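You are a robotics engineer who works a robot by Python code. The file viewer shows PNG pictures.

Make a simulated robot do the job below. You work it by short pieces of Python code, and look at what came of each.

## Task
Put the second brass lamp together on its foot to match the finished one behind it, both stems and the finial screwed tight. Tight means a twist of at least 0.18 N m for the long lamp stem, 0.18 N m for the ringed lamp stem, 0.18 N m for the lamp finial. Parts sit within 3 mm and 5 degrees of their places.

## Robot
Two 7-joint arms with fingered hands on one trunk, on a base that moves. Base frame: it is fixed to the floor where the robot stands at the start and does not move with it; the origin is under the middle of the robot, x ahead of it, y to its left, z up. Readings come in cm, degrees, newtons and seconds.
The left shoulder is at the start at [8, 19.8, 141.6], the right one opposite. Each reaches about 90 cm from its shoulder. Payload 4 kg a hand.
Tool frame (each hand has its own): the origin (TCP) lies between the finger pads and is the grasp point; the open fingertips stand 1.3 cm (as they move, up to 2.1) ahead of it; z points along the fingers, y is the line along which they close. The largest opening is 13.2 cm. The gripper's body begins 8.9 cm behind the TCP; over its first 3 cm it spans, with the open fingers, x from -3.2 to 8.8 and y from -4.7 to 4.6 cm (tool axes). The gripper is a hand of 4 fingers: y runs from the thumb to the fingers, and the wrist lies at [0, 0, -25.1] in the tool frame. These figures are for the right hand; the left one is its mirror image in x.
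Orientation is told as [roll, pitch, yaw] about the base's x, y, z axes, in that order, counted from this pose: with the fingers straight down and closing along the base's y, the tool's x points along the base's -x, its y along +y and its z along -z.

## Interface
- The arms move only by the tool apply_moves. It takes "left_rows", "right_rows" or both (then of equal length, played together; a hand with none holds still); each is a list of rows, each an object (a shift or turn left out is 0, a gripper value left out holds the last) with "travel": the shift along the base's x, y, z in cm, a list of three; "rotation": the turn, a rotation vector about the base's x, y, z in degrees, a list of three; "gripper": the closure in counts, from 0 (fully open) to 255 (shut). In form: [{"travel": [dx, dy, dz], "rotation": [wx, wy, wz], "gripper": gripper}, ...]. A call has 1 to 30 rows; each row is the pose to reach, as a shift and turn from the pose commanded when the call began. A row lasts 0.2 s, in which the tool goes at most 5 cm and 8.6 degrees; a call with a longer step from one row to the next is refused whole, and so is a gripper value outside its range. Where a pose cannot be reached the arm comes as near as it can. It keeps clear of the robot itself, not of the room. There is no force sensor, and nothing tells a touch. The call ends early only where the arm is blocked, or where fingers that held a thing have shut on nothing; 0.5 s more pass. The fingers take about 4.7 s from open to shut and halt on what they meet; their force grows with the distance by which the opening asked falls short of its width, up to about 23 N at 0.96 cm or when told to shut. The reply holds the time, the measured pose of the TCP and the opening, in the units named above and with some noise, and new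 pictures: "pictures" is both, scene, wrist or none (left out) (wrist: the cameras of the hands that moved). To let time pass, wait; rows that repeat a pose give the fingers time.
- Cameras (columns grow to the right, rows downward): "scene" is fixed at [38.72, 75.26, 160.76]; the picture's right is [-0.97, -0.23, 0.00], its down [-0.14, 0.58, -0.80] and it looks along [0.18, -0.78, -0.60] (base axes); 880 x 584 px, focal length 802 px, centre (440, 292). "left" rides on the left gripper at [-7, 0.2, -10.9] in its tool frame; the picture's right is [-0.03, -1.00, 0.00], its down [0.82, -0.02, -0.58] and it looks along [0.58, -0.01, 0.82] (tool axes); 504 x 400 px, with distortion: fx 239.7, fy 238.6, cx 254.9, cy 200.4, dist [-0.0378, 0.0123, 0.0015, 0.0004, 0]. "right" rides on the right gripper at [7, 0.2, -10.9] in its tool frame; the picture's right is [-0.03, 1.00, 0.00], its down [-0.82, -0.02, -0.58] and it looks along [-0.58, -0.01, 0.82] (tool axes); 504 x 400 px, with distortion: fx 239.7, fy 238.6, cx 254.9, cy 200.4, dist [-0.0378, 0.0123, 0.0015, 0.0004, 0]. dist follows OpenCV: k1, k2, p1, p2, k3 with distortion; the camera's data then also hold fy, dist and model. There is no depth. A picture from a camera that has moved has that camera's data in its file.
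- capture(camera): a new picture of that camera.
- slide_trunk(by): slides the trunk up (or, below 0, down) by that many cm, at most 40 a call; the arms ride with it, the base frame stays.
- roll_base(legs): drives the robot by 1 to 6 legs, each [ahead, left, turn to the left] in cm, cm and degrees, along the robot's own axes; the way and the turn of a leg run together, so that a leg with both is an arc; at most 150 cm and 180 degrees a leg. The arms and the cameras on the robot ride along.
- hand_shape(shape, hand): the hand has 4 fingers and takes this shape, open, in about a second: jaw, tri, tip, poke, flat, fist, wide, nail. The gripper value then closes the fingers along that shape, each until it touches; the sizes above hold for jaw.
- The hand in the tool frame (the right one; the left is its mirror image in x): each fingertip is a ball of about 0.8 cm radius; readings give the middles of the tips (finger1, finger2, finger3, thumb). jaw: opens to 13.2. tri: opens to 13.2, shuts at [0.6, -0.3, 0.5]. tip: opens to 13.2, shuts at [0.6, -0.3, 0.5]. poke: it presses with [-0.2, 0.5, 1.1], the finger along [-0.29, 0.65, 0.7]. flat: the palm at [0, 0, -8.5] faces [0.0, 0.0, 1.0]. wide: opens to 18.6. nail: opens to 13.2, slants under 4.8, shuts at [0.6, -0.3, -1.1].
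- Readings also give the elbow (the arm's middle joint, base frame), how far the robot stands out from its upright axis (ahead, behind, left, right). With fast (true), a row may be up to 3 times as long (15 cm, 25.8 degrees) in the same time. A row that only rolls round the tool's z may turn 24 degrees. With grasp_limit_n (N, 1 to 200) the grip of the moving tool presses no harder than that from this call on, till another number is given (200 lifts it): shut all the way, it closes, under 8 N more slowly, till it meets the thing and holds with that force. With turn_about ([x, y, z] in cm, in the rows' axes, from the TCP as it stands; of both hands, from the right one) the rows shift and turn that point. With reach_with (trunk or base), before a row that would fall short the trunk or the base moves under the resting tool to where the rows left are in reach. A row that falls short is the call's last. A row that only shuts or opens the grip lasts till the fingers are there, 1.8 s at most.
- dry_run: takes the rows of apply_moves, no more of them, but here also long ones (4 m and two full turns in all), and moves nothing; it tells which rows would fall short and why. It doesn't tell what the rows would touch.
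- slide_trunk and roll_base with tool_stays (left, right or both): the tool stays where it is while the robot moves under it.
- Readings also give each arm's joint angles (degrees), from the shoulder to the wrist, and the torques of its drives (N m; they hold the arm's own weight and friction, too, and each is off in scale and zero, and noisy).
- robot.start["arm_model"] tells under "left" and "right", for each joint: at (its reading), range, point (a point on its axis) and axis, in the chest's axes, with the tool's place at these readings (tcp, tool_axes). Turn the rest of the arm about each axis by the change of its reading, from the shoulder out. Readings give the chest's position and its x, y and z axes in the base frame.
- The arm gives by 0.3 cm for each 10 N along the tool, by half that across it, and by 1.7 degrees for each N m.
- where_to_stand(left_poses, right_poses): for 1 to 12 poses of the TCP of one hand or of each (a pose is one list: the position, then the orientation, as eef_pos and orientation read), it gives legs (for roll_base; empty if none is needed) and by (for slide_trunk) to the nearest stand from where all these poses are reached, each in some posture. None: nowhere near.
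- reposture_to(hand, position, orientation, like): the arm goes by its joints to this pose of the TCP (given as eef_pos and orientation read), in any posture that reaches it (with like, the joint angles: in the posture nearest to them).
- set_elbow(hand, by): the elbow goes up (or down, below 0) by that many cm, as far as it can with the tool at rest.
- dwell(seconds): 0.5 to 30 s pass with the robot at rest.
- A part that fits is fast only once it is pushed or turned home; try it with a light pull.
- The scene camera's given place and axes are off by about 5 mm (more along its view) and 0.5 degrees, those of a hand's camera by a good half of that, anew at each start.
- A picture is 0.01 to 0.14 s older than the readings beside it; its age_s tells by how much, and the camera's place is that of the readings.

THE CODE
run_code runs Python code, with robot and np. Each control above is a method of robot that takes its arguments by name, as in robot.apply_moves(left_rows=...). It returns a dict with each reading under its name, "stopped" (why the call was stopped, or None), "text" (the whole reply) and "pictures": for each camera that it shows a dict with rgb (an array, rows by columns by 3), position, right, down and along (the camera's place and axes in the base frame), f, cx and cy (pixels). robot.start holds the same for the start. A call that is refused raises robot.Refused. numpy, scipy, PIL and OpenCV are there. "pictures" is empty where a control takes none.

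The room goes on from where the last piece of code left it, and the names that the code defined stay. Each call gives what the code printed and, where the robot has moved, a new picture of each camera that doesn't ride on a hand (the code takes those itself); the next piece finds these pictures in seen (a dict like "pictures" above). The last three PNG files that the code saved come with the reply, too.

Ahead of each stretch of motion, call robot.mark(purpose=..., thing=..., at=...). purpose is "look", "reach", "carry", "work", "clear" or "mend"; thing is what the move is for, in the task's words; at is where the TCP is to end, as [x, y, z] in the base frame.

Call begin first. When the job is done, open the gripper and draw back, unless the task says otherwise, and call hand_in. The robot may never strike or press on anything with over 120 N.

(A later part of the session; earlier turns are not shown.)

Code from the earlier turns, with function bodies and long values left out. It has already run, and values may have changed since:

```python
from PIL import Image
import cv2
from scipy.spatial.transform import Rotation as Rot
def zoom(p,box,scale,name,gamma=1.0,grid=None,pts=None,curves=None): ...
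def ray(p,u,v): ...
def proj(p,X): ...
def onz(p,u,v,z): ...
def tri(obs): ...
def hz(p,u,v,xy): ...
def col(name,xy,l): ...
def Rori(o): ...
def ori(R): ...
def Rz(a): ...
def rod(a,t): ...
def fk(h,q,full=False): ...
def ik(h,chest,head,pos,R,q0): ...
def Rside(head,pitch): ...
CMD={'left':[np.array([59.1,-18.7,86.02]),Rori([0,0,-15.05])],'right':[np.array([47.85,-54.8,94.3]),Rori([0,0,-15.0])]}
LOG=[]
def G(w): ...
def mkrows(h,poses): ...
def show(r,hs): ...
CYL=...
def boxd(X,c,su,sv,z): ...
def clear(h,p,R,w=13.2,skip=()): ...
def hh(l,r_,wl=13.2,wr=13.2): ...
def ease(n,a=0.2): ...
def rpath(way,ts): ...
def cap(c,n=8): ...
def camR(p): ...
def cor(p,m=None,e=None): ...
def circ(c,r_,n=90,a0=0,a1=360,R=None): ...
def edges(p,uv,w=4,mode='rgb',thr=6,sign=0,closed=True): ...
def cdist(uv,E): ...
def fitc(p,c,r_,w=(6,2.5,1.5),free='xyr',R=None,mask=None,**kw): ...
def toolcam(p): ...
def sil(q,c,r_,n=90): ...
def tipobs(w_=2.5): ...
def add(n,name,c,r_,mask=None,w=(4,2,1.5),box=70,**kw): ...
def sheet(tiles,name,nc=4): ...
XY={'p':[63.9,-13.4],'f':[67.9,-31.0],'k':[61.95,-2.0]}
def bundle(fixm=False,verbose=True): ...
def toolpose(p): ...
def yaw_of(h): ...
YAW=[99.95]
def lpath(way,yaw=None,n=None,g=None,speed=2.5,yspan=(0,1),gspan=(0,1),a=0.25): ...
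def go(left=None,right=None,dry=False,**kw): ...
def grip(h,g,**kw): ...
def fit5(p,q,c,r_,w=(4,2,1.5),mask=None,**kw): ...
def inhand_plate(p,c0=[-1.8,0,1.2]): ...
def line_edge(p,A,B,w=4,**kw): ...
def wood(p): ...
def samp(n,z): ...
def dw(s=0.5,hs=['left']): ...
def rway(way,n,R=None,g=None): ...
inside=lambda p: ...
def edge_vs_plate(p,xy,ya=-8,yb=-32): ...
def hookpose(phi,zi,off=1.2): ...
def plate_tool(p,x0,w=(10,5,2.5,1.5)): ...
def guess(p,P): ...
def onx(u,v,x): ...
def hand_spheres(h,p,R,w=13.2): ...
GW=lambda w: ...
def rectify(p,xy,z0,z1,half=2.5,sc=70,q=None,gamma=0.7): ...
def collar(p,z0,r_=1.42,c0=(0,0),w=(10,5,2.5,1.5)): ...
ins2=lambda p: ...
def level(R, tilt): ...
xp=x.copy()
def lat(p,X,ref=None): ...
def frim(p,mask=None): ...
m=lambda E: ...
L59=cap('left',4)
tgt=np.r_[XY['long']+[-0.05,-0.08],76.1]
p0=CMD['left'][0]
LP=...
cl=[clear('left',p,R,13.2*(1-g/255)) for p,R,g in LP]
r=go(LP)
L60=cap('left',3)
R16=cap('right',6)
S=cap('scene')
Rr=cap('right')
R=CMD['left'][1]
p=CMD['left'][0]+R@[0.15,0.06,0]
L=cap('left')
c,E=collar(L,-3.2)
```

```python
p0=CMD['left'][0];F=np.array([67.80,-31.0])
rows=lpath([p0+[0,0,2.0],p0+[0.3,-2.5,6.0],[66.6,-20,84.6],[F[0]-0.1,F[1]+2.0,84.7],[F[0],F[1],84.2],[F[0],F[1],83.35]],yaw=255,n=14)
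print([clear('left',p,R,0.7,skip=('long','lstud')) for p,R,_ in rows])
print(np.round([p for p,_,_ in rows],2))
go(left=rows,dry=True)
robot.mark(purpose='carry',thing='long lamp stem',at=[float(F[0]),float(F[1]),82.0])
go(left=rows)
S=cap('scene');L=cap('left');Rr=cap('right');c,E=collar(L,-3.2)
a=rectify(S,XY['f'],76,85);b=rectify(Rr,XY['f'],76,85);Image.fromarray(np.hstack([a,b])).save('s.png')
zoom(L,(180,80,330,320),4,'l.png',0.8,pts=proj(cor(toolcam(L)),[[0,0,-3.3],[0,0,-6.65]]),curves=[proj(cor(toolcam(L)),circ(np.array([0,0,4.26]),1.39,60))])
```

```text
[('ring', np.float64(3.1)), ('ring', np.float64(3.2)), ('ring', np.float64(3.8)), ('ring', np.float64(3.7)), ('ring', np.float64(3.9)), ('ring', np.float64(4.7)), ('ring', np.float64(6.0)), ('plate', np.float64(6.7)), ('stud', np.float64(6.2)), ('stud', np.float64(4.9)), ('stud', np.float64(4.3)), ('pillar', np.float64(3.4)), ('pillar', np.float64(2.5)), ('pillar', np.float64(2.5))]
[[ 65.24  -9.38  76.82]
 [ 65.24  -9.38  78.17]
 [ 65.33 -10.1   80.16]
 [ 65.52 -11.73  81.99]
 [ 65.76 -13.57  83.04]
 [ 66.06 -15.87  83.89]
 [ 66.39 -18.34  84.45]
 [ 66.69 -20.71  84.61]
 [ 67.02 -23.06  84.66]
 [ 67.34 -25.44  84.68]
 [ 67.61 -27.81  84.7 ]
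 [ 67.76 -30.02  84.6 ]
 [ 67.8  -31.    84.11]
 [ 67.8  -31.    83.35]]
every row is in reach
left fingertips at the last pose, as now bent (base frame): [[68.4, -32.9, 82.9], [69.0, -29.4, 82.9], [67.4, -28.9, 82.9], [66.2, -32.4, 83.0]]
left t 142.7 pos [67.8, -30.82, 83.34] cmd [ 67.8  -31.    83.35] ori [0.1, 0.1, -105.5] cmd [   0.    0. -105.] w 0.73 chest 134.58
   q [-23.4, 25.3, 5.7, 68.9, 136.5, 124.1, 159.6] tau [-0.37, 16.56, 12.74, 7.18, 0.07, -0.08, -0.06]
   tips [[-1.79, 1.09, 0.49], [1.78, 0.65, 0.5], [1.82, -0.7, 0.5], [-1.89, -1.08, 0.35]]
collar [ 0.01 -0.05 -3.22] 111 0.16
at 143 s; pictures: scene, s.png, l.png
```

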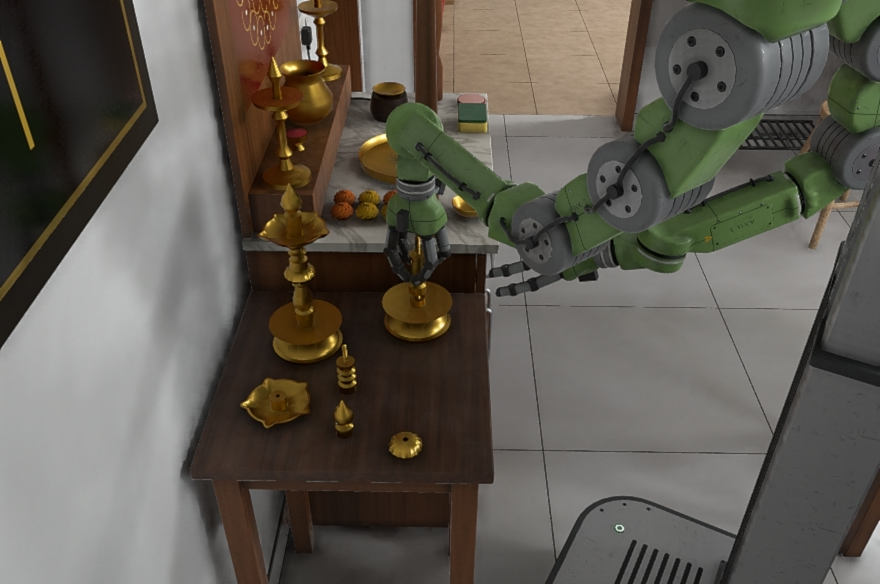

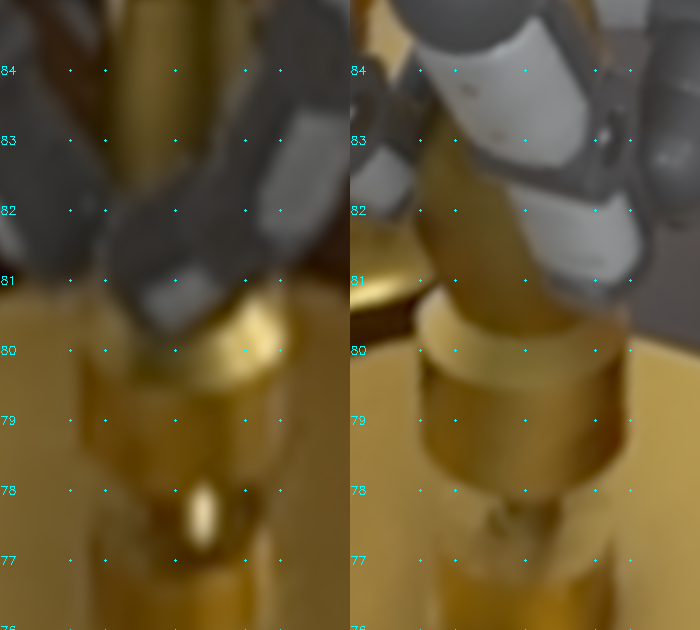

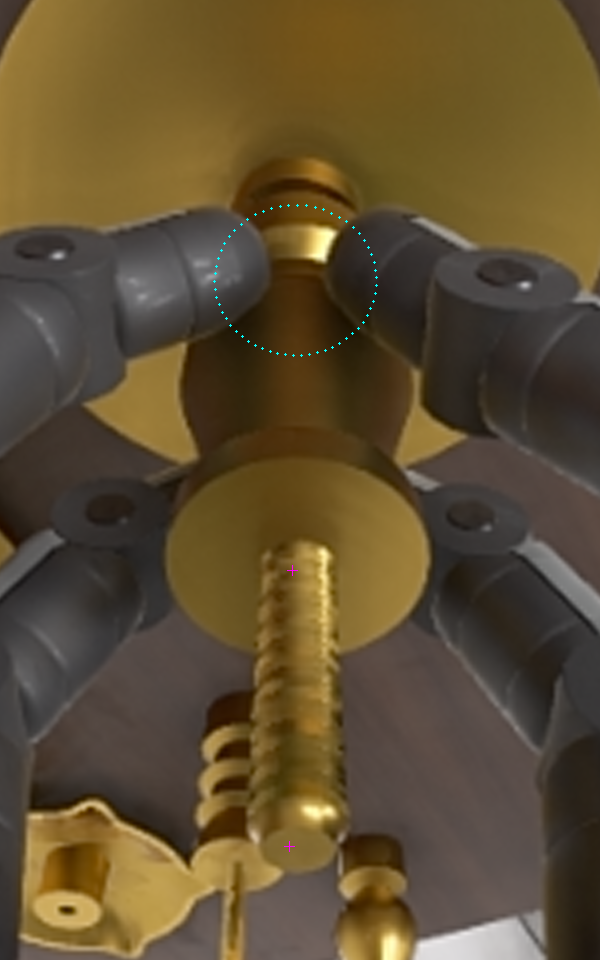

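```python
R=CMD['left'][1]
go(left=[(np.r_[F,z],R,None) for z in (83.1,82.85,82.6)])
def look3(z0=76,z1=85,zc=-3.2,rc=1.42,box=(180,80,330,320)):
    global S,L,Rr
    S=cap('scene');L=cap('left');Rr=cap('right')
    if zc is not None: collar(L,zc,rc)
    a=rectify(S,XY['f'],z0,z1);b=rectify(Rr,XY['f'],z0,z1)
    l=zoom(L,box,a.shape[0]/(box[3]-box[1]),None,0.8,pts=proj(cor(toolcam(L)),[[0,0,-3.3],[0,0,-6.65]]))
    l=cv2.resize(l,(l.shape[1],a.shape[0]))
    Image.fromarray(np.hstack([a,b,l])).save('s.png')
look3()
```

```text
left t 143.6 pos [67.86, -30.77, 82.69] cmd [ 67.8 -31.   82.6] ori [0.1, 0.1, -105.5] cmd [   0.    0. -105.] w 0.73 chest 134.69
   q [-23.5, 25.6, 4.9, 68.2, 137.7, 122.0, 160.9] tau [-1.64, 15.18, 12.3, 7.07, 0.6, 0.58, -0.09]
   tips [[-1.79, 1.09, 0.49], [1.78, 0.65, 0.5], [1.82, -0.7, 0.5], [-1.89, -1.08, 0.35]]
collar [ 0.02  0.   -3.23] 110 0.13
at 144 s; pictures: scene, s.png
```

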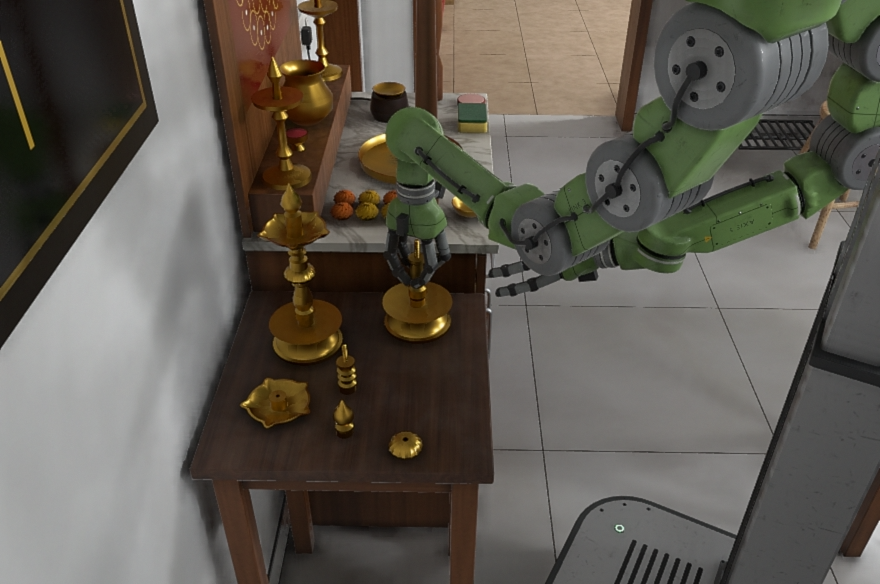

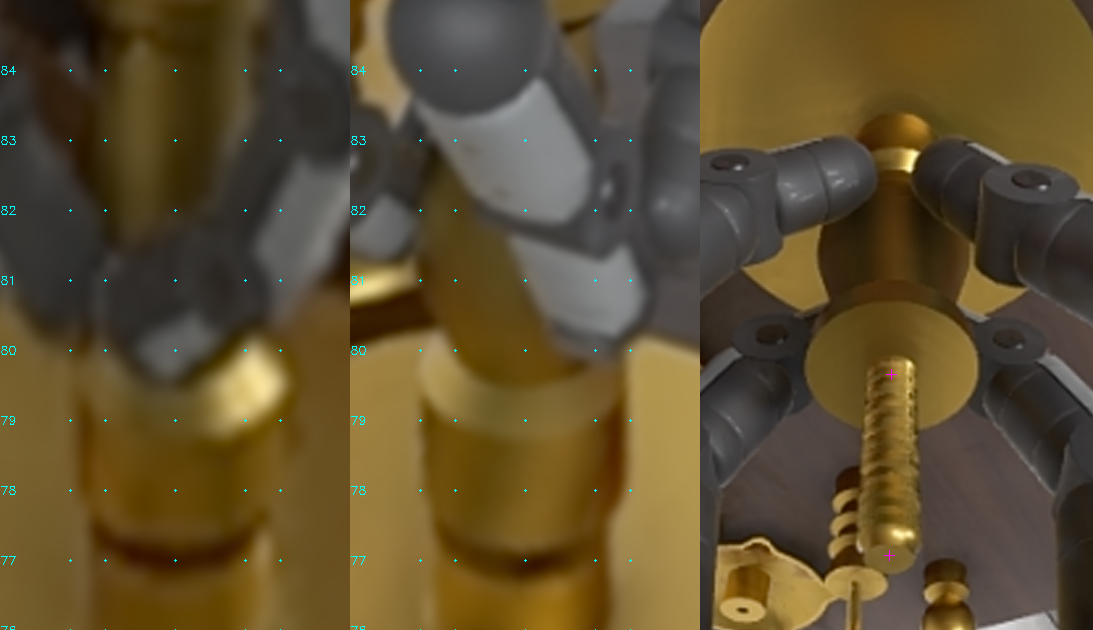

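```python
def jac(h,r):
    q=np.array(r[h+'_joint angles'],float);Rh=np.array(r['chest axes']).T;p,R=fk(h,q);J=[]
    for i in range(7):
        d=q.copy();d[i]+=0.01;p2,R2=fk(h,d);J.append(np.r_[Rh@(p2-p)/100,Rh@Rot.from_matrix(R2@R.T).as_rotvec()]/np.radians(0.01))
    return np.array(J)
def force(r,r0,h='left'):
    d=np.array(r[h+'_joint torques'])-r0[h+'_joint torques'];return -np.linalg.lstsq(jac(h,r)[:,:3],d,rcond=None)[0]
print('F on hand',force(LOG[-1][0],LOG[-2][0]))
def twist(dy,dz=0,step=24,xy=None,g=None,**kw):
    n=int(np.ceil(abs(dy)/step-1e-6));p=CMD['left'][0].copy();y0=YAW[0];e=np.r_[(p[:2] if xy is None else xy),p[2]+dz]
    return go(left=[(p+(e-p)*k/n,Rori([0,0,y0+dy*k/n]),g) for k in range(1,n+1)],**kw)
robot.mark(purpose='work',thing='long lamp stem',at=[float(F[0]),float(F[1]),82.0])
try:
    twist(-46,-0.25,step=23)
except robot.Refused as e:
    print(e)
print('F on hand',force(LOG[-1][0],LOG[-2][0]))
look3()
```

```text
F on hand [ 4.11 -0.24 -1.41]
left t 144.5 pos [67.93, -30.89, 82.64] cmd [ 67.8  -31.    82.35] ori [0.4, 0.2, -151.3] cmd [   0.    0. -151.] w 0.74 chest 134.64
   q [-23.3, 24.1, 7.7, 66.5, 138.5, 120.9, 115.6] tau [-0.76, 12.2, 9.24, 4.76, 0.25, 0.79, -0.12]
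   tips [[-1.77, 1.13, 0.48], [1.72, 0.8, 0.34], [1.82, -0.7, 0.5], [-1.89, -1.08, 0.35]]
F on hand [-0.2  -1.85  5.74]
collar [ 0.03  0.04 -3.26] 105 0.16
at 144 s; pictures: scene, s.png
```

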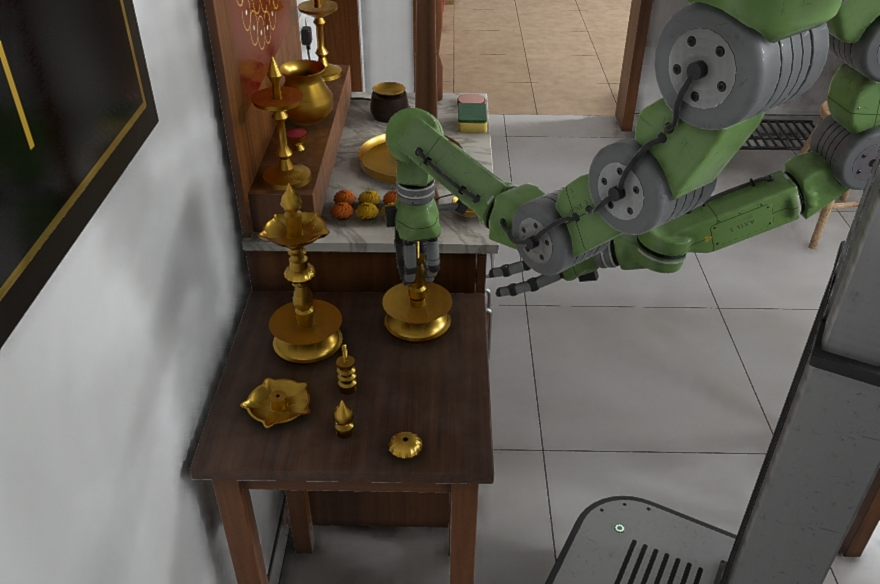

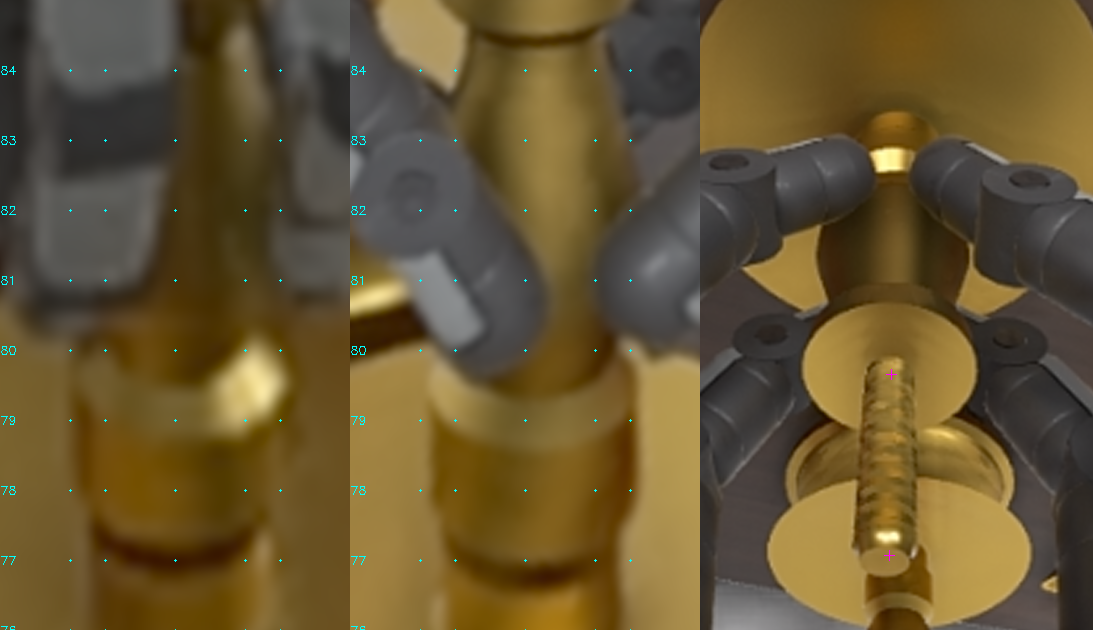

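```python
print([ (y,clear('left',CMD['left'][0],Rori([0,0,y]),0.7,skip=('long','lstud','stud')),hh([CMD['left'][0],Rori([0,0,y])],CMD['right'],0.7)) for y in range(210,-80,-30)])
r_free=LOG[-2][0]
twist(-138,-0.1,step=23)
print('F on hand',force(LOG[-1][0],r_free))
look3()
```

```text
[(210, ('plate', np.float64(4.2)), np.float64(7.7)), (180, ('plate', np.float64(4.2)), np.float64(7.7)), (150, ('plate', np.float64(4.2)), np.float64(7.8)), (120, ('plate', np.float64(4.2)), np.float64(6.7)), (90, ('plate', np.float64(4.2)), np.float64(7.2)), (60, ('plate', np.float64(4.2)), np.float64(6.7)), (30, ('ref', np.float64(4.0)), np.float64(7.7)), (0, ('plate', np.float64(4.2)), np.float64(9.7)), (-30, ('plate', np.float64(4.2)), np.float64(7.8)), (-60, ('pillar', np.float64(2.9)), np.float64(6.7))]
left t 146.2 pos [67.71, -31.07, 82.46] cmd [ 67.8  -31.    82.25] ori [0.2, 0.3, 70.0] cmd [ 0.  0. 71.] w 0.73 chest 134.63
   q [-23.4, 20.2, 17.9, 58.4, 140.0, 118.9, -21.8] tau [0.57, 12.23, 10.93, 5.48, -0.51, 0.34, -0.07]
   tips [[-1.77, 1.13, 0.48], [1.72, 0.8, 0.34], [1.84, -0.88, 0.41], [-1.89, -1.08, 0.35]]
F on hand [ 0.13 -5.92  1.27]
collar [ 0.04 -0.02 -3.26] 100 0.17
at 146 s; pictures: scene, s.png
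```

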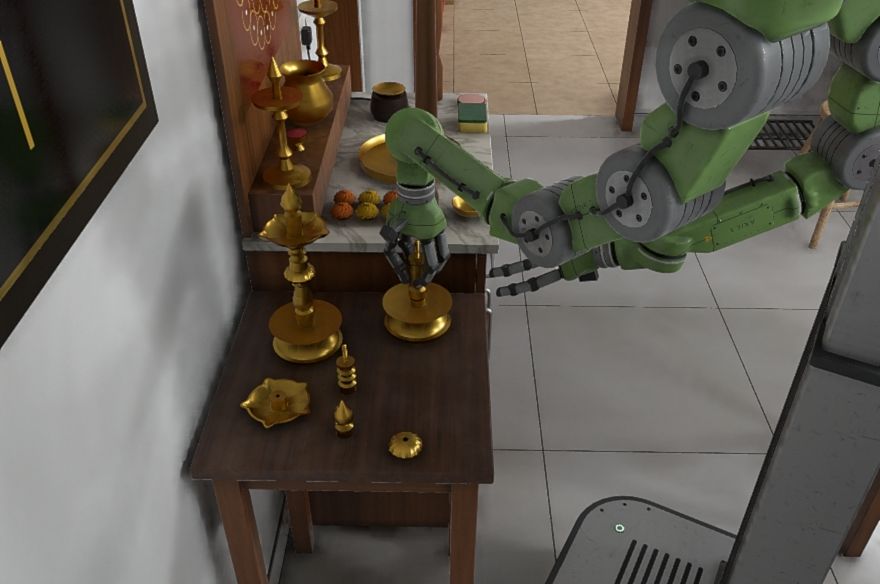

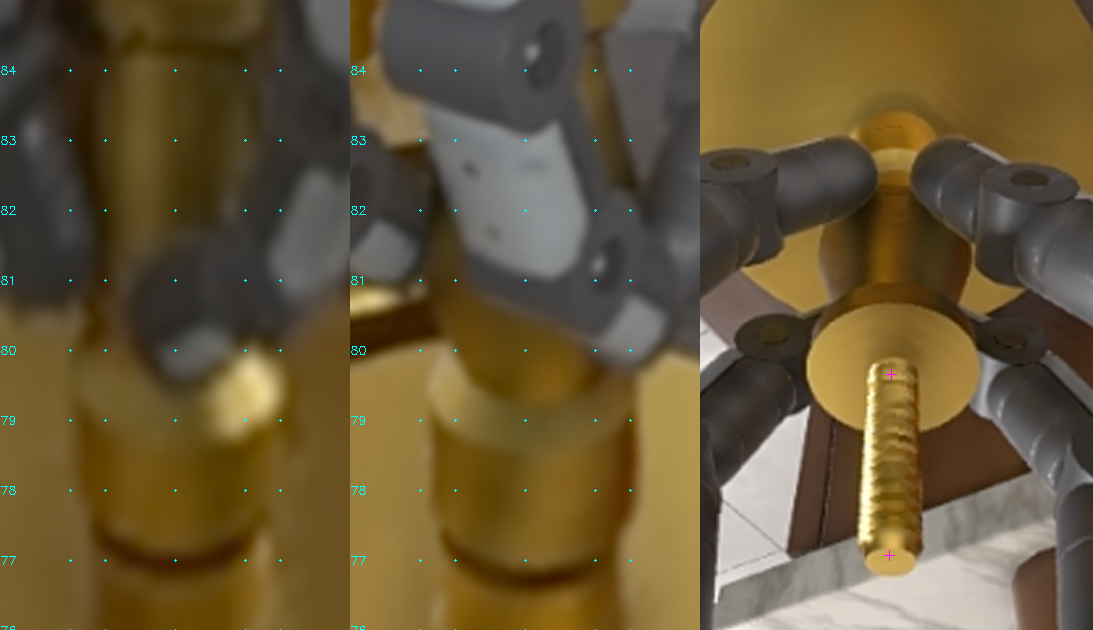

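```python
def ringz(p,z0,z1,half=0.5,xy=None):
    im=rectify(p,XY['f'] if xy is None else xy,z0,z1,half=half+0.001,sc=100,gamma=1).astype(float)
    return np.median(im[:,20:,0],axis=1)
prof={}
prof[-184]=ringz(Rr,76,80.5)
twist(-138,-0.08,step=23)
print('F on hand',force(LOG[-1][0],r_free))
look3()
prof[-322]=ringz(Rr,76,80.5)
def edgs(pr,z1=80.5):
    from scipy.ndimage import gaussian_filter1d as gf
    d=gf(pr,4,order=1);i=[k for k in range(3,len(d)-3) if abs(d[k])>0.5 and abs(d[k])==np.abs(d[max(0,k-8):k+9]).max()]
    return [(round(z1-k/100,2),round(float(d[k]),1)) for k in i]
for k in prof: print(k,edgs(prof[k]))
```

```text
left t 147.8 pos [67.81, -30.8, 82.46] cmd [ 67.8  -31.    82.17] ori [0.4, 0.3, -67.7] cmd [  0.   0. -67.] w 0.76 chest 134.45
   q [-23.7, 15.8, 29.2, 49.3, 141.1, 115.6, -157.5] tau [-1.56, 13.24, 10.82, 4.78, 0.79, 0.07, -0.11]
   tips [[-1.77, 1.13, 0.48], [1.72, 0.8, 0.34], [1.84, -0.7, 0.46], [-1.89, -1.03, 0.36]]
F on hand [-1.97  1.54  6.57]
collar [ 0.03  0.02 -3.29] 115 0.19
-184 [(79.23, -0.7), (76.88, -2.4), (76.57, 1.9)]
-322 [(78.66, -0.5), (77.06, -2.4), (76.73, 2.5)]
at 148 s; pictures: scene, s.png
```

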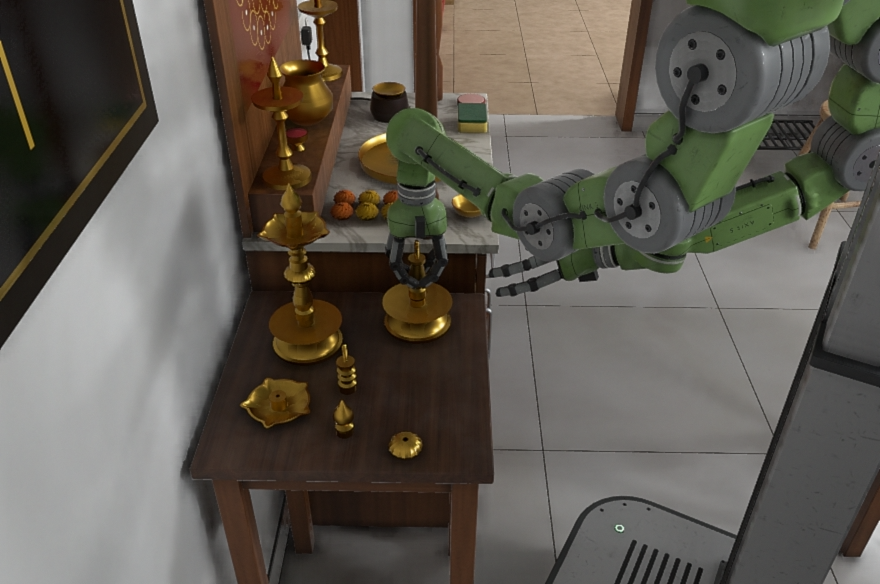

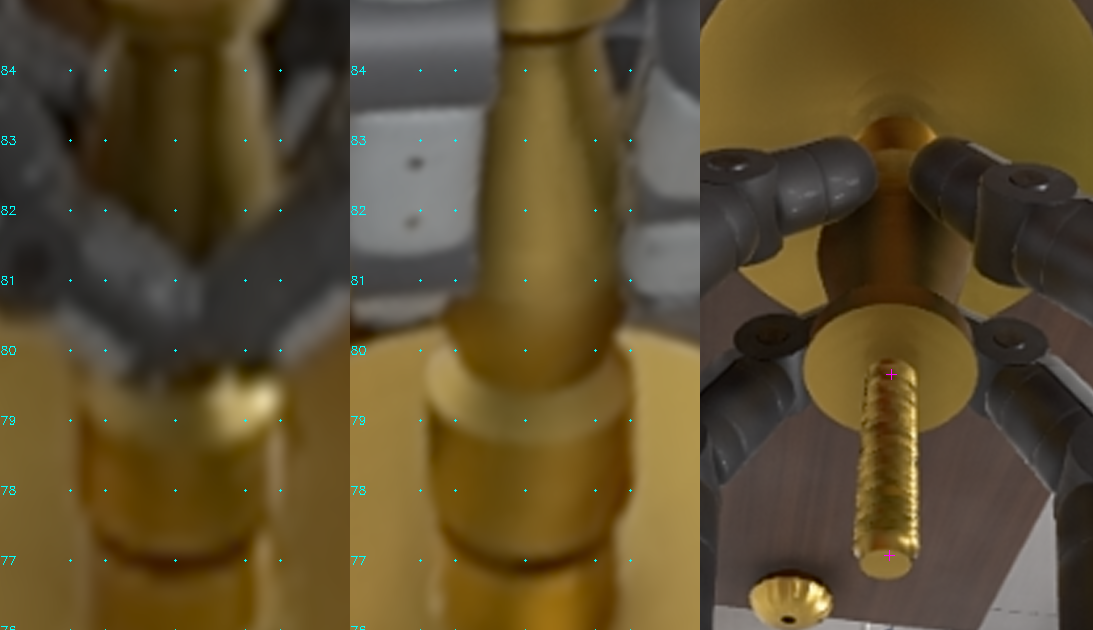

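```python
def seq(steps,quiet=False,**kw):
    # steps: list of (pos,yaw,grip) absolute, fingers straight down
    p0=CMD['left'][0].copy();y0=YAW[0];rows=[]
    for p,y,g in steps:
        d={'travel':[float(v) for v in np.array(p)-p0],'rotation':[0,0,float(y-y0)]}
        if g is not None: d['gripper']=int(g)
        rows.append(d)
    r=robot.apply_moves(left_rows=rows,**kw)
    CMD['left']=[np.array(steps[-1][0],float),Rori([0,0,steps[-1][1]])];YAW[0]=steps[-1][1]
    LOG.append((r,{h:[CMD[h][0].copy(),CMD[h][1].copy()] for h in CMD}))
    if not quiet or r['stopped']: show(r,['left'])
    if r['stopped']: print(r['text']);raise RuntimeError('stopped')
    return r
def tw(p0,p1,y0,y1,step=23.5):
    n=int(np.ceil(abs(y1-y0)/step-1e-6));p0=np.array(p0,float);p1=np.array(p1,float)
    return [(p0+(p1-p0)*k/n,y0+(y1-y0)*k/n,None) for k in range(1,n+1)]
def rewind(y1,z1,w=2.7,xy=None,**kw):
    p=CMD['left'][0].copy();y=YAW[0];e=np.r_[p[:2] if xy is None else xy,z1]
    return seq([(p,y,G(w))]+tw(p,e,y,y1)+[(e,y1,255)],**kw)
print(YAW)
rewind(255,82.2)
look3();print(edgs(ringz(Rr,76,80.5)))
```

```text
[np.float64(-67.0)]
left t 153.6 pos [67.77, -30.89, 82.12] cmd [ 67.8 -31.   82.2] ori [-0.1, -0.1, -105.1] cmd [   0.    0. -105.] w 0.76 chest 134.45
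   q [-23.4, 25.2, 6.0, 66.9, 138.4, 121.2, 161.8] tau [-0.31, 14.75, 11.69, 6.58, 0.08, 0.2, -0.1]
   tips [[-1.82, 1.09, 0.54], [1.81, 1.0, 0.48], [1.87, -1.02, 0.42], [-1.89, -0.9, 0.47]]
collar [ 0.1   0.03 -3.55] 112 0.19
[(77.1, -2.5), (76.82, 2.7)]
at 154 s; pictures: scene, s.png
```

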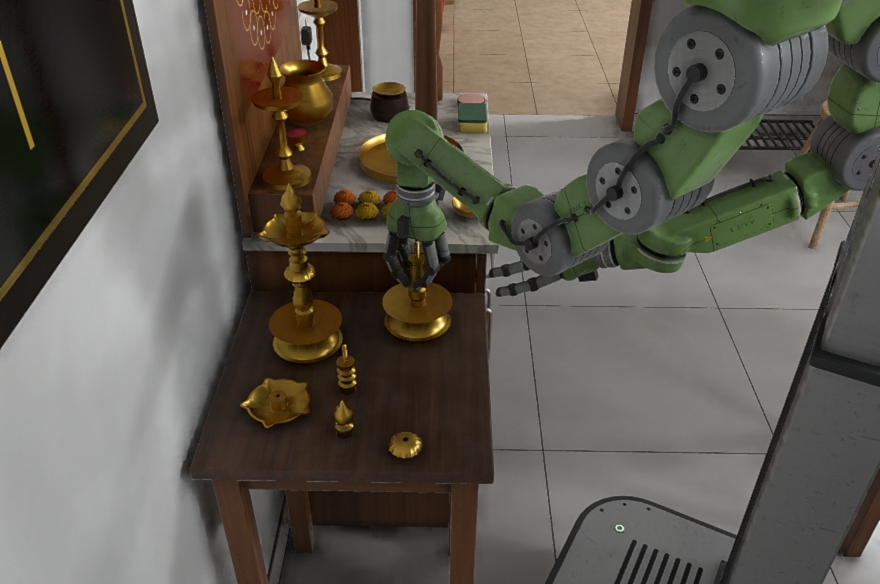

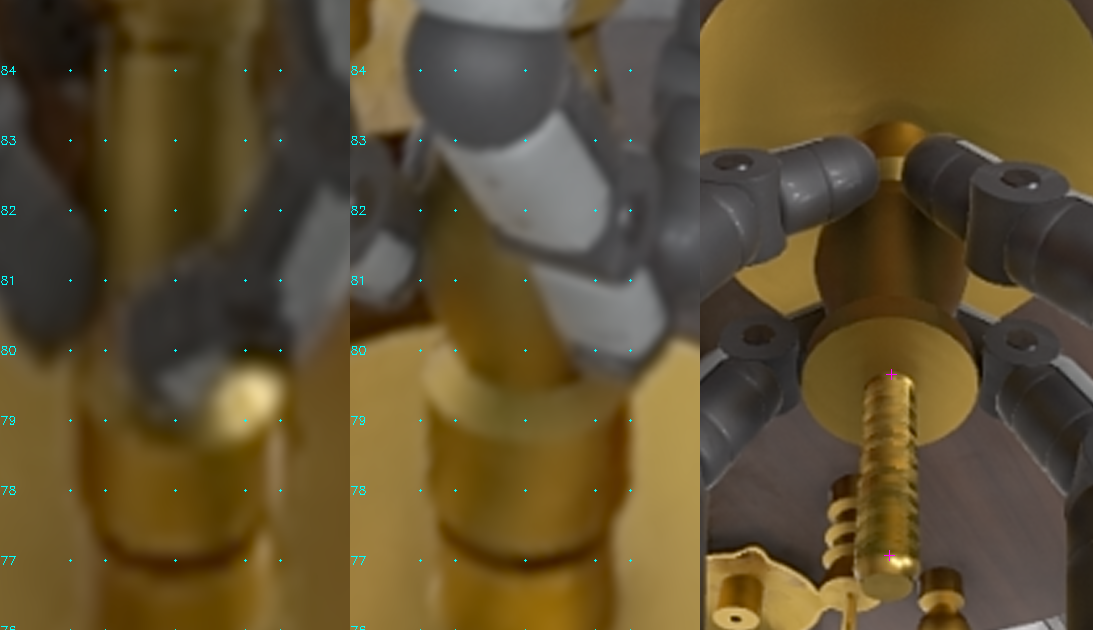

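```python
def stroke(y1,parts,pitch=0.18,stop=0.2,xy=None):
    y0=YAW[0]
    for k in range(1,parts+1):
        y=y0+(y1-y0)*k/parts;p=CMD['left'][0].copy();e=p+[0,0,pitch*(y-YAW[0])/360]
        if xy is not None: e[:2]=xy
        r=seq(tw(p,e,YAW[0],y),quiet=True)
        t=r['left_joint torques'][6]
        print(round(y),r['time_s'],r['left_eef_pos'],'cmd z',round(e[2],2),'lag',round((r['left_orientation'][2]-y+180)%360-180,1),'tau7',t,'q7',r['left_joint angles'][6],'F',force(r,r_free).round(1),'w',r['left_gripper_width'])
        if abs(t+0.08)>stop: break
S_a=S
stroke(-70,2,stop=0.12)
look3();print(edgs(ringz(Rr,76,80.5)),edgs(ringz(S,76,80.5)),edgs(ringz(S_a,76,80.5)))
```

```text
92 155.4 [67.87, -30.98, 82.09] cmd z 82.12 lag -0.9 tau7 -0.1 q7 -0.1 F [ 0.9 -5.2 -2.1] w 0.76
-70 157.1 [67.79, -30.95, 81.99] cmd z 82.04 lag -0.5 tau7 -0.14 q7 -160.0 F [ 2.1 -3.9 -1.6] w 0.71
collar [ 0.1   0.02 -3.59] 111 0.18
[(79.29, 0.9), (78.54, -0.9), (77.0, -1.6), (76.73, 2.8)] [(78.56, 0.6), (76.97, -0.7), (76.65, 1.0)] [(79.72, 1.1), (79.22, -0.8), (78.68, 0.8), (77.1, -1.8), (76.72, 1.1)]
at 157 s; pictures: scene, s.png
```

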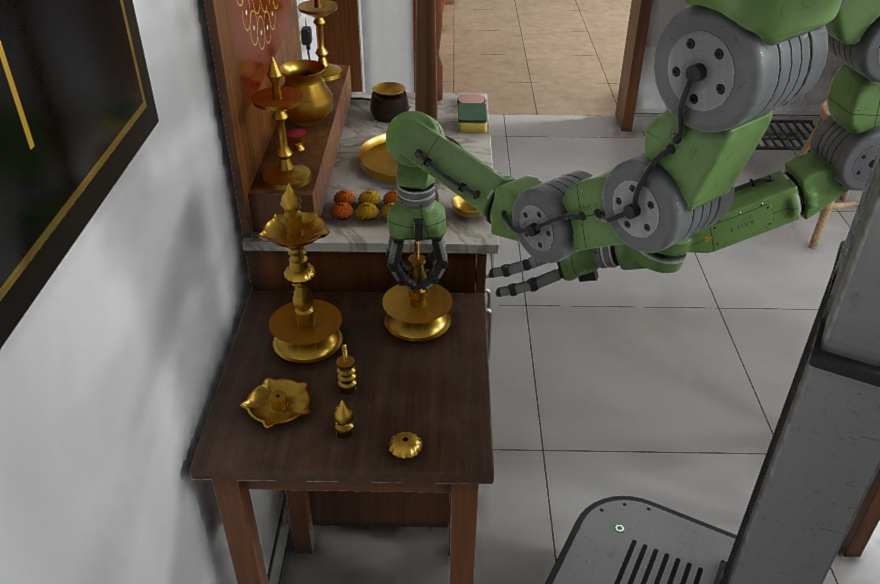

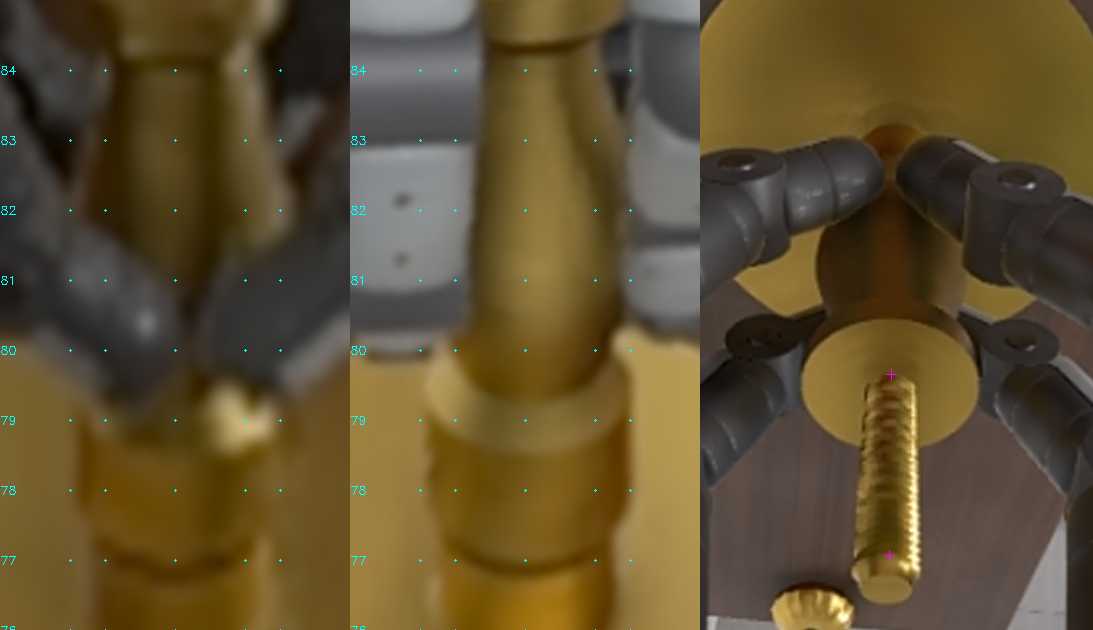

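```python
print('foot',frim(S),frim(Rr))
S_a=S
rewind(255,82.2,quiet=True)
stroke(-70,3,pitch=0.2,stop=0.12)
look3(zc=-3.4);print(edgs(ringz(Rr,76,80.5)),edgs(ringz(S,76,80.5)));print('foot',frim(S),frim(Rr))
```

```text
foot [ 67.81 -30.9   72.75] [ 67.91 -30.97  72.75]
147 164.3 [67.93, -30.94, 82.08] cmd z 82.14 lag -0.5 tau7 -0.14 q7 53.7 F [-0.5 -3.8  0.2] w 0.69
38 165.7 [67.73, -30.99, 82.03] cmd z 82.08 lag -0.5 tau7 -0.11 q7 -53.1 F [-2.5 -7.4 -0.2] w 0.64
-70 167.4 [67.79, -30.92, 82.1] cmd z 82.02 lag -0.4 tau7 -0.16 q7 -160.0 F [ 0.8 -3.1 -0.1] w 0.63
collar [ 0.07  0.02 -3.44] 113 0.16
[(79.15, 0.8), (78.38, -0.9), (76.71, 0.8)] [(79.31, 0.7), (76.64, 0.6)]
foot [ 67.8  -30.9   72.75] [ 67.92 -30.95  72.75]
at 167 s; pictures: scene, s.png
```

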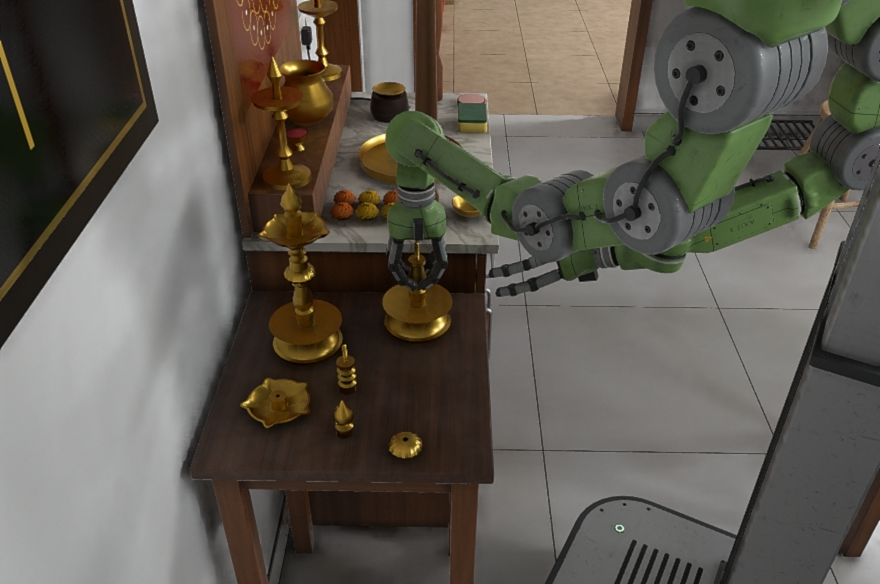

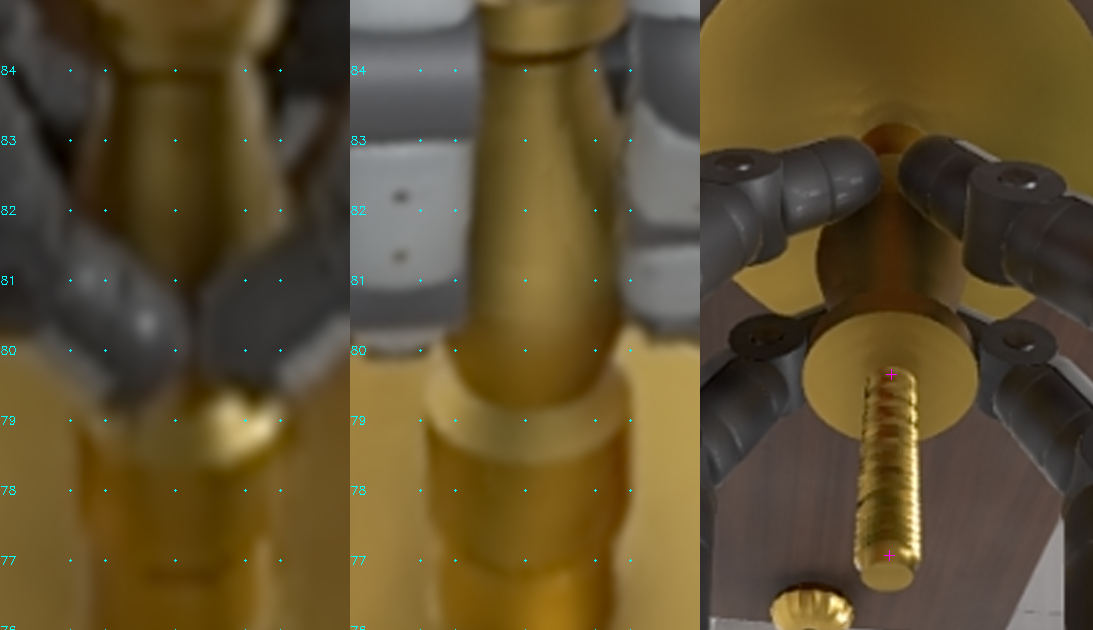

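```python
S_a=S;R_a=Rr
rewind(255,82.05,quiet=True)
print(LOG[-1][0]['left_joint torques'],LOG[-1][0]['left_fingertips'])
L_a=cap('left')
stroke(-70,5,pitch=0.17,stop=0.14)
look3(zc=-3.4);print(edgs(ringz(Rr,76,80.5)),edgs(ringz(S,76,80.5)));print('foot',frim(S),frim(Rr));print(LOG[-1][0]['left_fingertips'])
```

```text
[-0.78, 15.36, 12.2, 7.13, 0.4, 0.18, -0.09] [[-1.76, 1.34, 0.5], [1.81, 0.82, 0.37], [1.77, -0.66, 0.46], [-1.93, -1.06, 0.41]]
190 174.4 [67.79, -30.9, 82.03] cmd z 82.02 lag -0.2 tau7 -0.17 q7 97.2 F [ 0.7 -0.4  0.7] w 0.86
125 175.5 [68.0, -31.03, 81.89] cmd z 81.99 lag -0.2 tau7 -0.13 q7 32.8 F [ 2.8 -6.1 -3.1] w 0.84
60 176.5 [67.84, -31.0, 81.82] cmd z 81.96 lag -0.2 tau7 -0.12 q7 -31.4 F [-1.  -7.8 -2.9] w 0.83
-5 177.6 [67.71, -30.99, 81.92] cmd z 81.93 lag -0.6 tau7 -0.08 q7 -96.0 F [-3.2 -5.  -2.3] w 0.85
-70 178.9 [67.72, -30.87, 81.82] cmd z 81.9 lag -0.4 tau7 -0.12 q7 -159.9 F [-2.7 -4.  -2. ] w 0.87
collar [ 0.02  0.04 -3.5 ] 111 0.14
[(78.95, 1.1), (78.22, -0.5)] [(78.14, 0.9)]
foot [ 67.77 -30.88  72.75] [ 67.88 -30.94  72.75]
[[-1.82, 1.25, 0.34], [1.86, 0.84, 0.43], [1.74, -0.7, 0.45], [-1.93, -1.06, 0.41]]
at 179 s; pictures: scene, s.png
```

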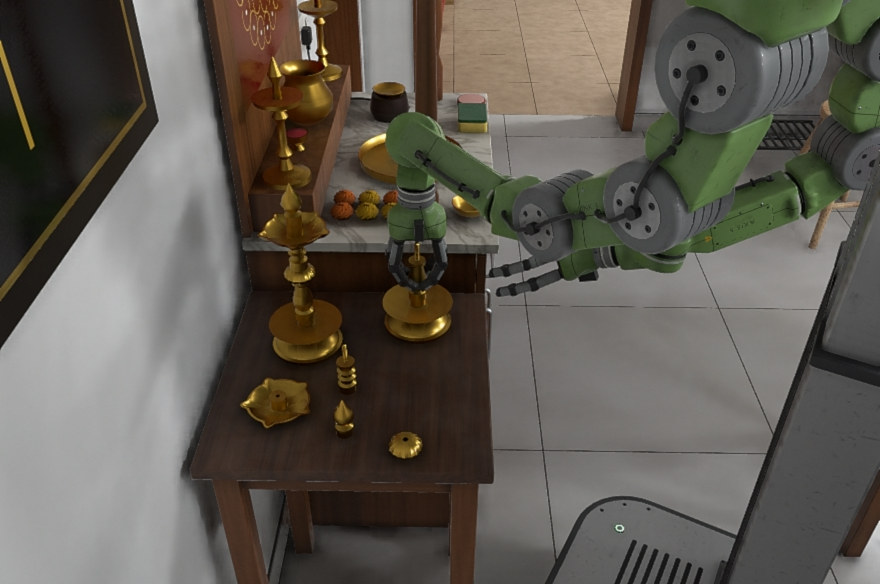

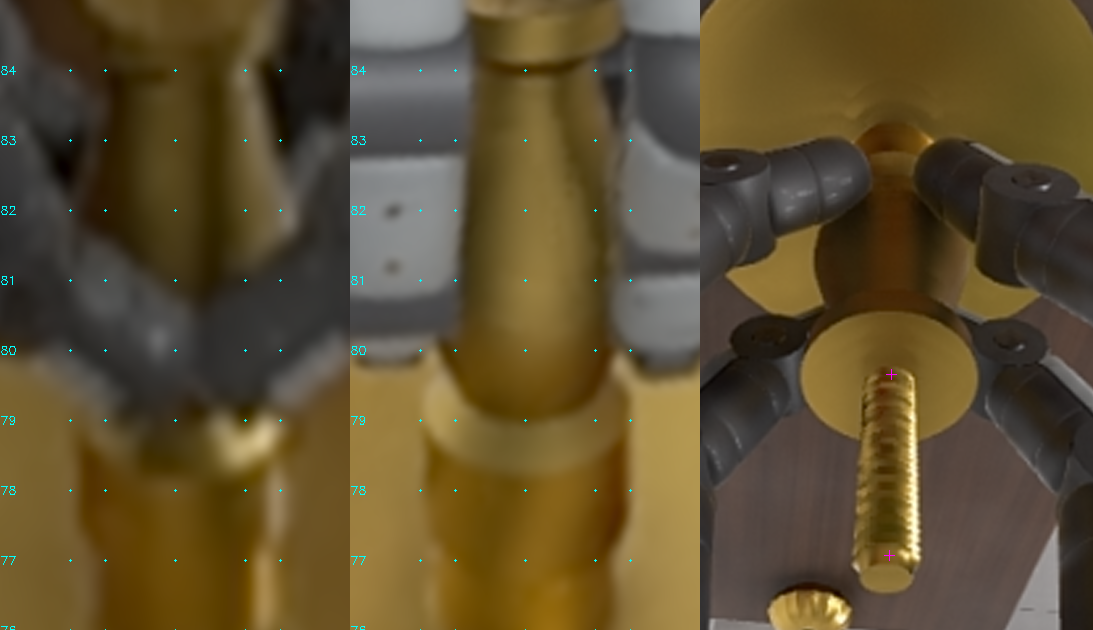

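```python
S_a=S;R_a=Rr
rewind(255,81.9,quiet=True)
print(LOG[-1][0]['left_joint torques'],LOG[-1][0]['left_fingertips'])
L_a=cap('left');PR=[cap('right')];PL=[L_a]
def stroke(y1,parts,pitch=0.18,stop=0.2,xy=None,pics=False):
    y0=YAW[0]
    for k in range(1,parts+1):
        y=y0+(y1-y0)*k/parts;p=CMD['left'][0].copy();e=p+[0,0,pitch*(y-YAW[0])/360]
        if xy is not None: e[:2]=xy
        r=seq(tw(p,e,YAW[0],y),quiet=True)
        t=r['left_joint torques'][6]
        print(round(y),r['time_s'],r['left_eef_pos'],'cmd z',round(e[2],2),'lag',round((r['left_orientation'][2]-y+180)%360-180,1),'tau7',t,'q7',r['left_joint angles'][6],'F',force(r,r_free).round(1),'w',r['left_gripper_width'])
        if pics: PR.append(cap('right'));PL.append(cap('left'))
        if abs(t+0.08)>stop: return True
stroke(-70,4,pitch=0.17,stop=0.14,pics=True)
for p in PR: print(edgs(ringz(p,76,80.5)),frim(p))
look3(zc=-3.4);print(edgs(ringz(Rr,76,80.5)),edgs(ringz(S,76,80.5)));print('foot',frim(S),frim(Rr));print(LOG[-1][0]['left_fingertips'])
```

```text
[-0.33, 16.51, 12.07, 6.79, 0.18, -0.43, -0.06] [[-1.75, 1.34, 0.51], [1.86, 0.84, 0.43], [1.83, -0.62, 0.42], [-1.93, -1.09, 0.56]]
174 186.1 [67.95, -30.88, 81.96] cmd z 81.86 lag -0.3 tau7 -0.14 q7 81.0 F [ 3.2 -2.2  0.2] w 0.77
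92 187.4 [67.82, -31.03, 81.89] cmd z 81.82 lag -0.3 tau7 -0.11 q7 0.9 F [-0.7 -6.1  0. ] w 0.77
11 188.7 [67.76, -30.8, 81.6] cmd z 81.78 lag 0.2 tau7 -0.47 q7 -78.9 F [-5.6 -1.1 -2.7] w 0.52
[(80.43, 1.4), (78.77, 0.6)] [ 67.69 -31.07  72.75]
[(79.26, 0.8), (78.19, 0.8), (76.55, 1.1)] [ 67.74 -30.89  72.75]
[(78.85, 0.9), (76.54, 0.9)] [ 67.73 -30.9   72.75]
[(79.19, 0.9), (78.27, 0.8), (76.69, 0.9)] [ 67.84 -30.68  72.75]
collar [ 0.01  0.06 -3.66] 107 0.25
[(79.19, 0.9), (78.26, 0.8), (76.68, 0.9)] [(77.91, -0.7)]
foot [ 67.88 -30.66  72.75] [ 67.83 -30.67  72.75]
[[-1.81, 1.17, 0.45], [1.81, -0.01, 0.0], [1.82, -1.02, 0.46], [-2.22, -0.14, 0.13]]
at 189 s; pictures: scene, s.png
```

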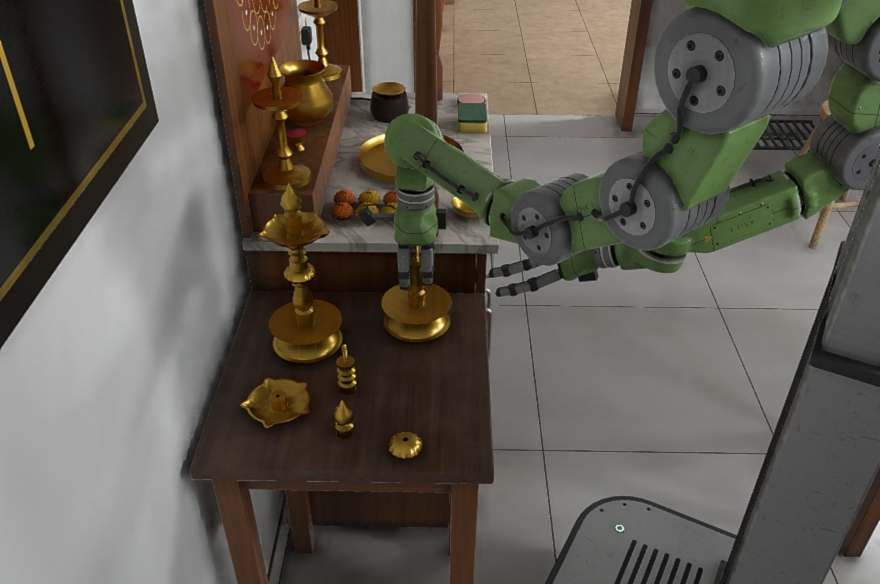

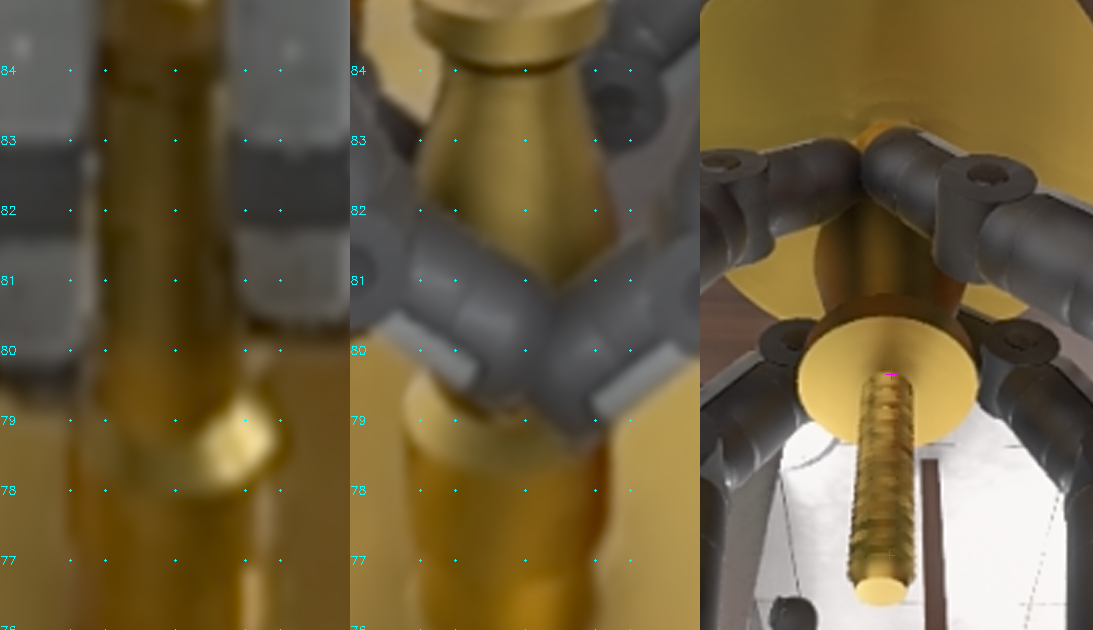

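```python
r=dw(0.5)
print('foot',frim(cap('scene')))
```

```text
left t 189.2 pos [67.76, -30.79, 81.62] cmd [ 67.8  -31.    81.78] ori [0.5, 0.4, 11.6] cmd [ 0.    0.   11.25] w 0.41 chest 134.2
   q [-23.4, 17.9, 24.3, 51.8, 141.2, 116.2, -78.8] tau [-0.38, 18.68, 15.92, 8.96, -0.12, -0.74, -0.46]
   tips [[-1.81, 1.17, 0.45], [1.73, 0.03, 0.04], [1.82, -1.02, 0.46], [-2.22, -0.14, 0.13]]
foot [ 67.88 -30.66  72.75]
at 189 s; pictures: scene
```

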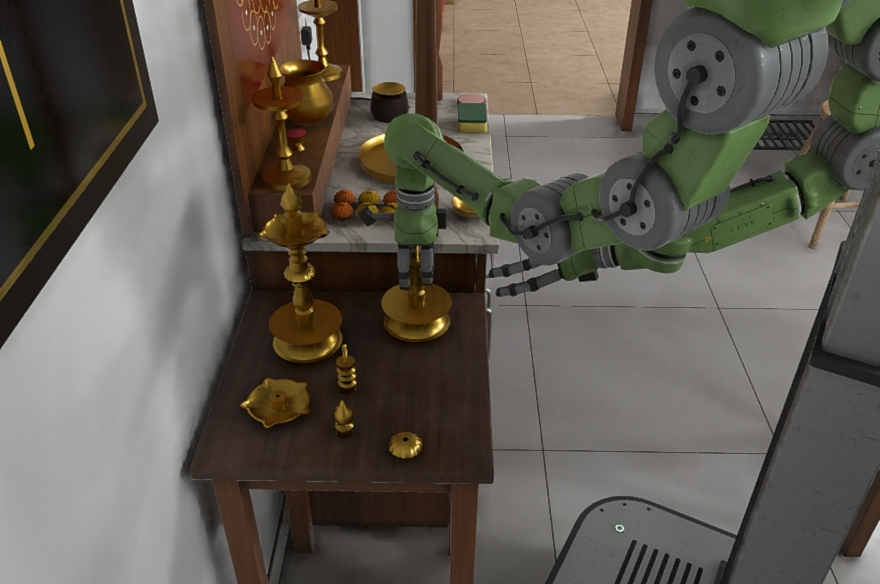

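```python
robot.mark(purpose='clear',thing='long lamp stem',at=[67.8,-30.8,91.0])
r=grip('left',G(3.6))
look3(z0=80,z1=89.5,zc=-3.4)
c,E=collar(L,-3.4);t,Rt=toolpose(L);print('collar world',t+Rt@c,'by cmd',CMD['left'][0]+CMD['left'][1]@c)
print('foot',frim(S),frim(Rr))
S_b=S;R_b=Rr;L_b=L
a=rectify(S,XY['k'],70.5,77.5,half=3.5,sc=80);b=rectify(S,[84.5,-21.65],83,90,half=3.5,sc=80);Image.fromarray(np.hstack([a,b])).save('k.png')
```

```text
left t 190.4 pos [67.94, -30.84, 81.84] cmd [ 67.8  -31.    81.78] ori [0.4, 0.2, 11.1] cmd [ 0.    0.   11.25] w 3.65 chest 134.21
   q [-23.4, 17.9, 24.6, 51.9, 141.1, 116.3, -79.3] tau [-0.25, 13.78, 12.08, 6.5, -0.03, 0.03, -0.09]
   tips [[-1.77, 2.68, 0.52], [1.82, 2.65, 0.39], [1.78, -2.63, 0.49], [-1.78, -2.65, 0.49]]
collar [ 0.08  0.17 -3.38] 108 0.21
collar [ 0.08  0.17 -3.38] 108 0.21
collar world [ 67.64 -30.78  85.05] by cmd [ 67.69 -30.85  85.17]
foot [ 67.88 -30.65  72.75] [ 67.84 -30.67  72.75]
at 190 s; pictures: scene, s.png, k.png
```

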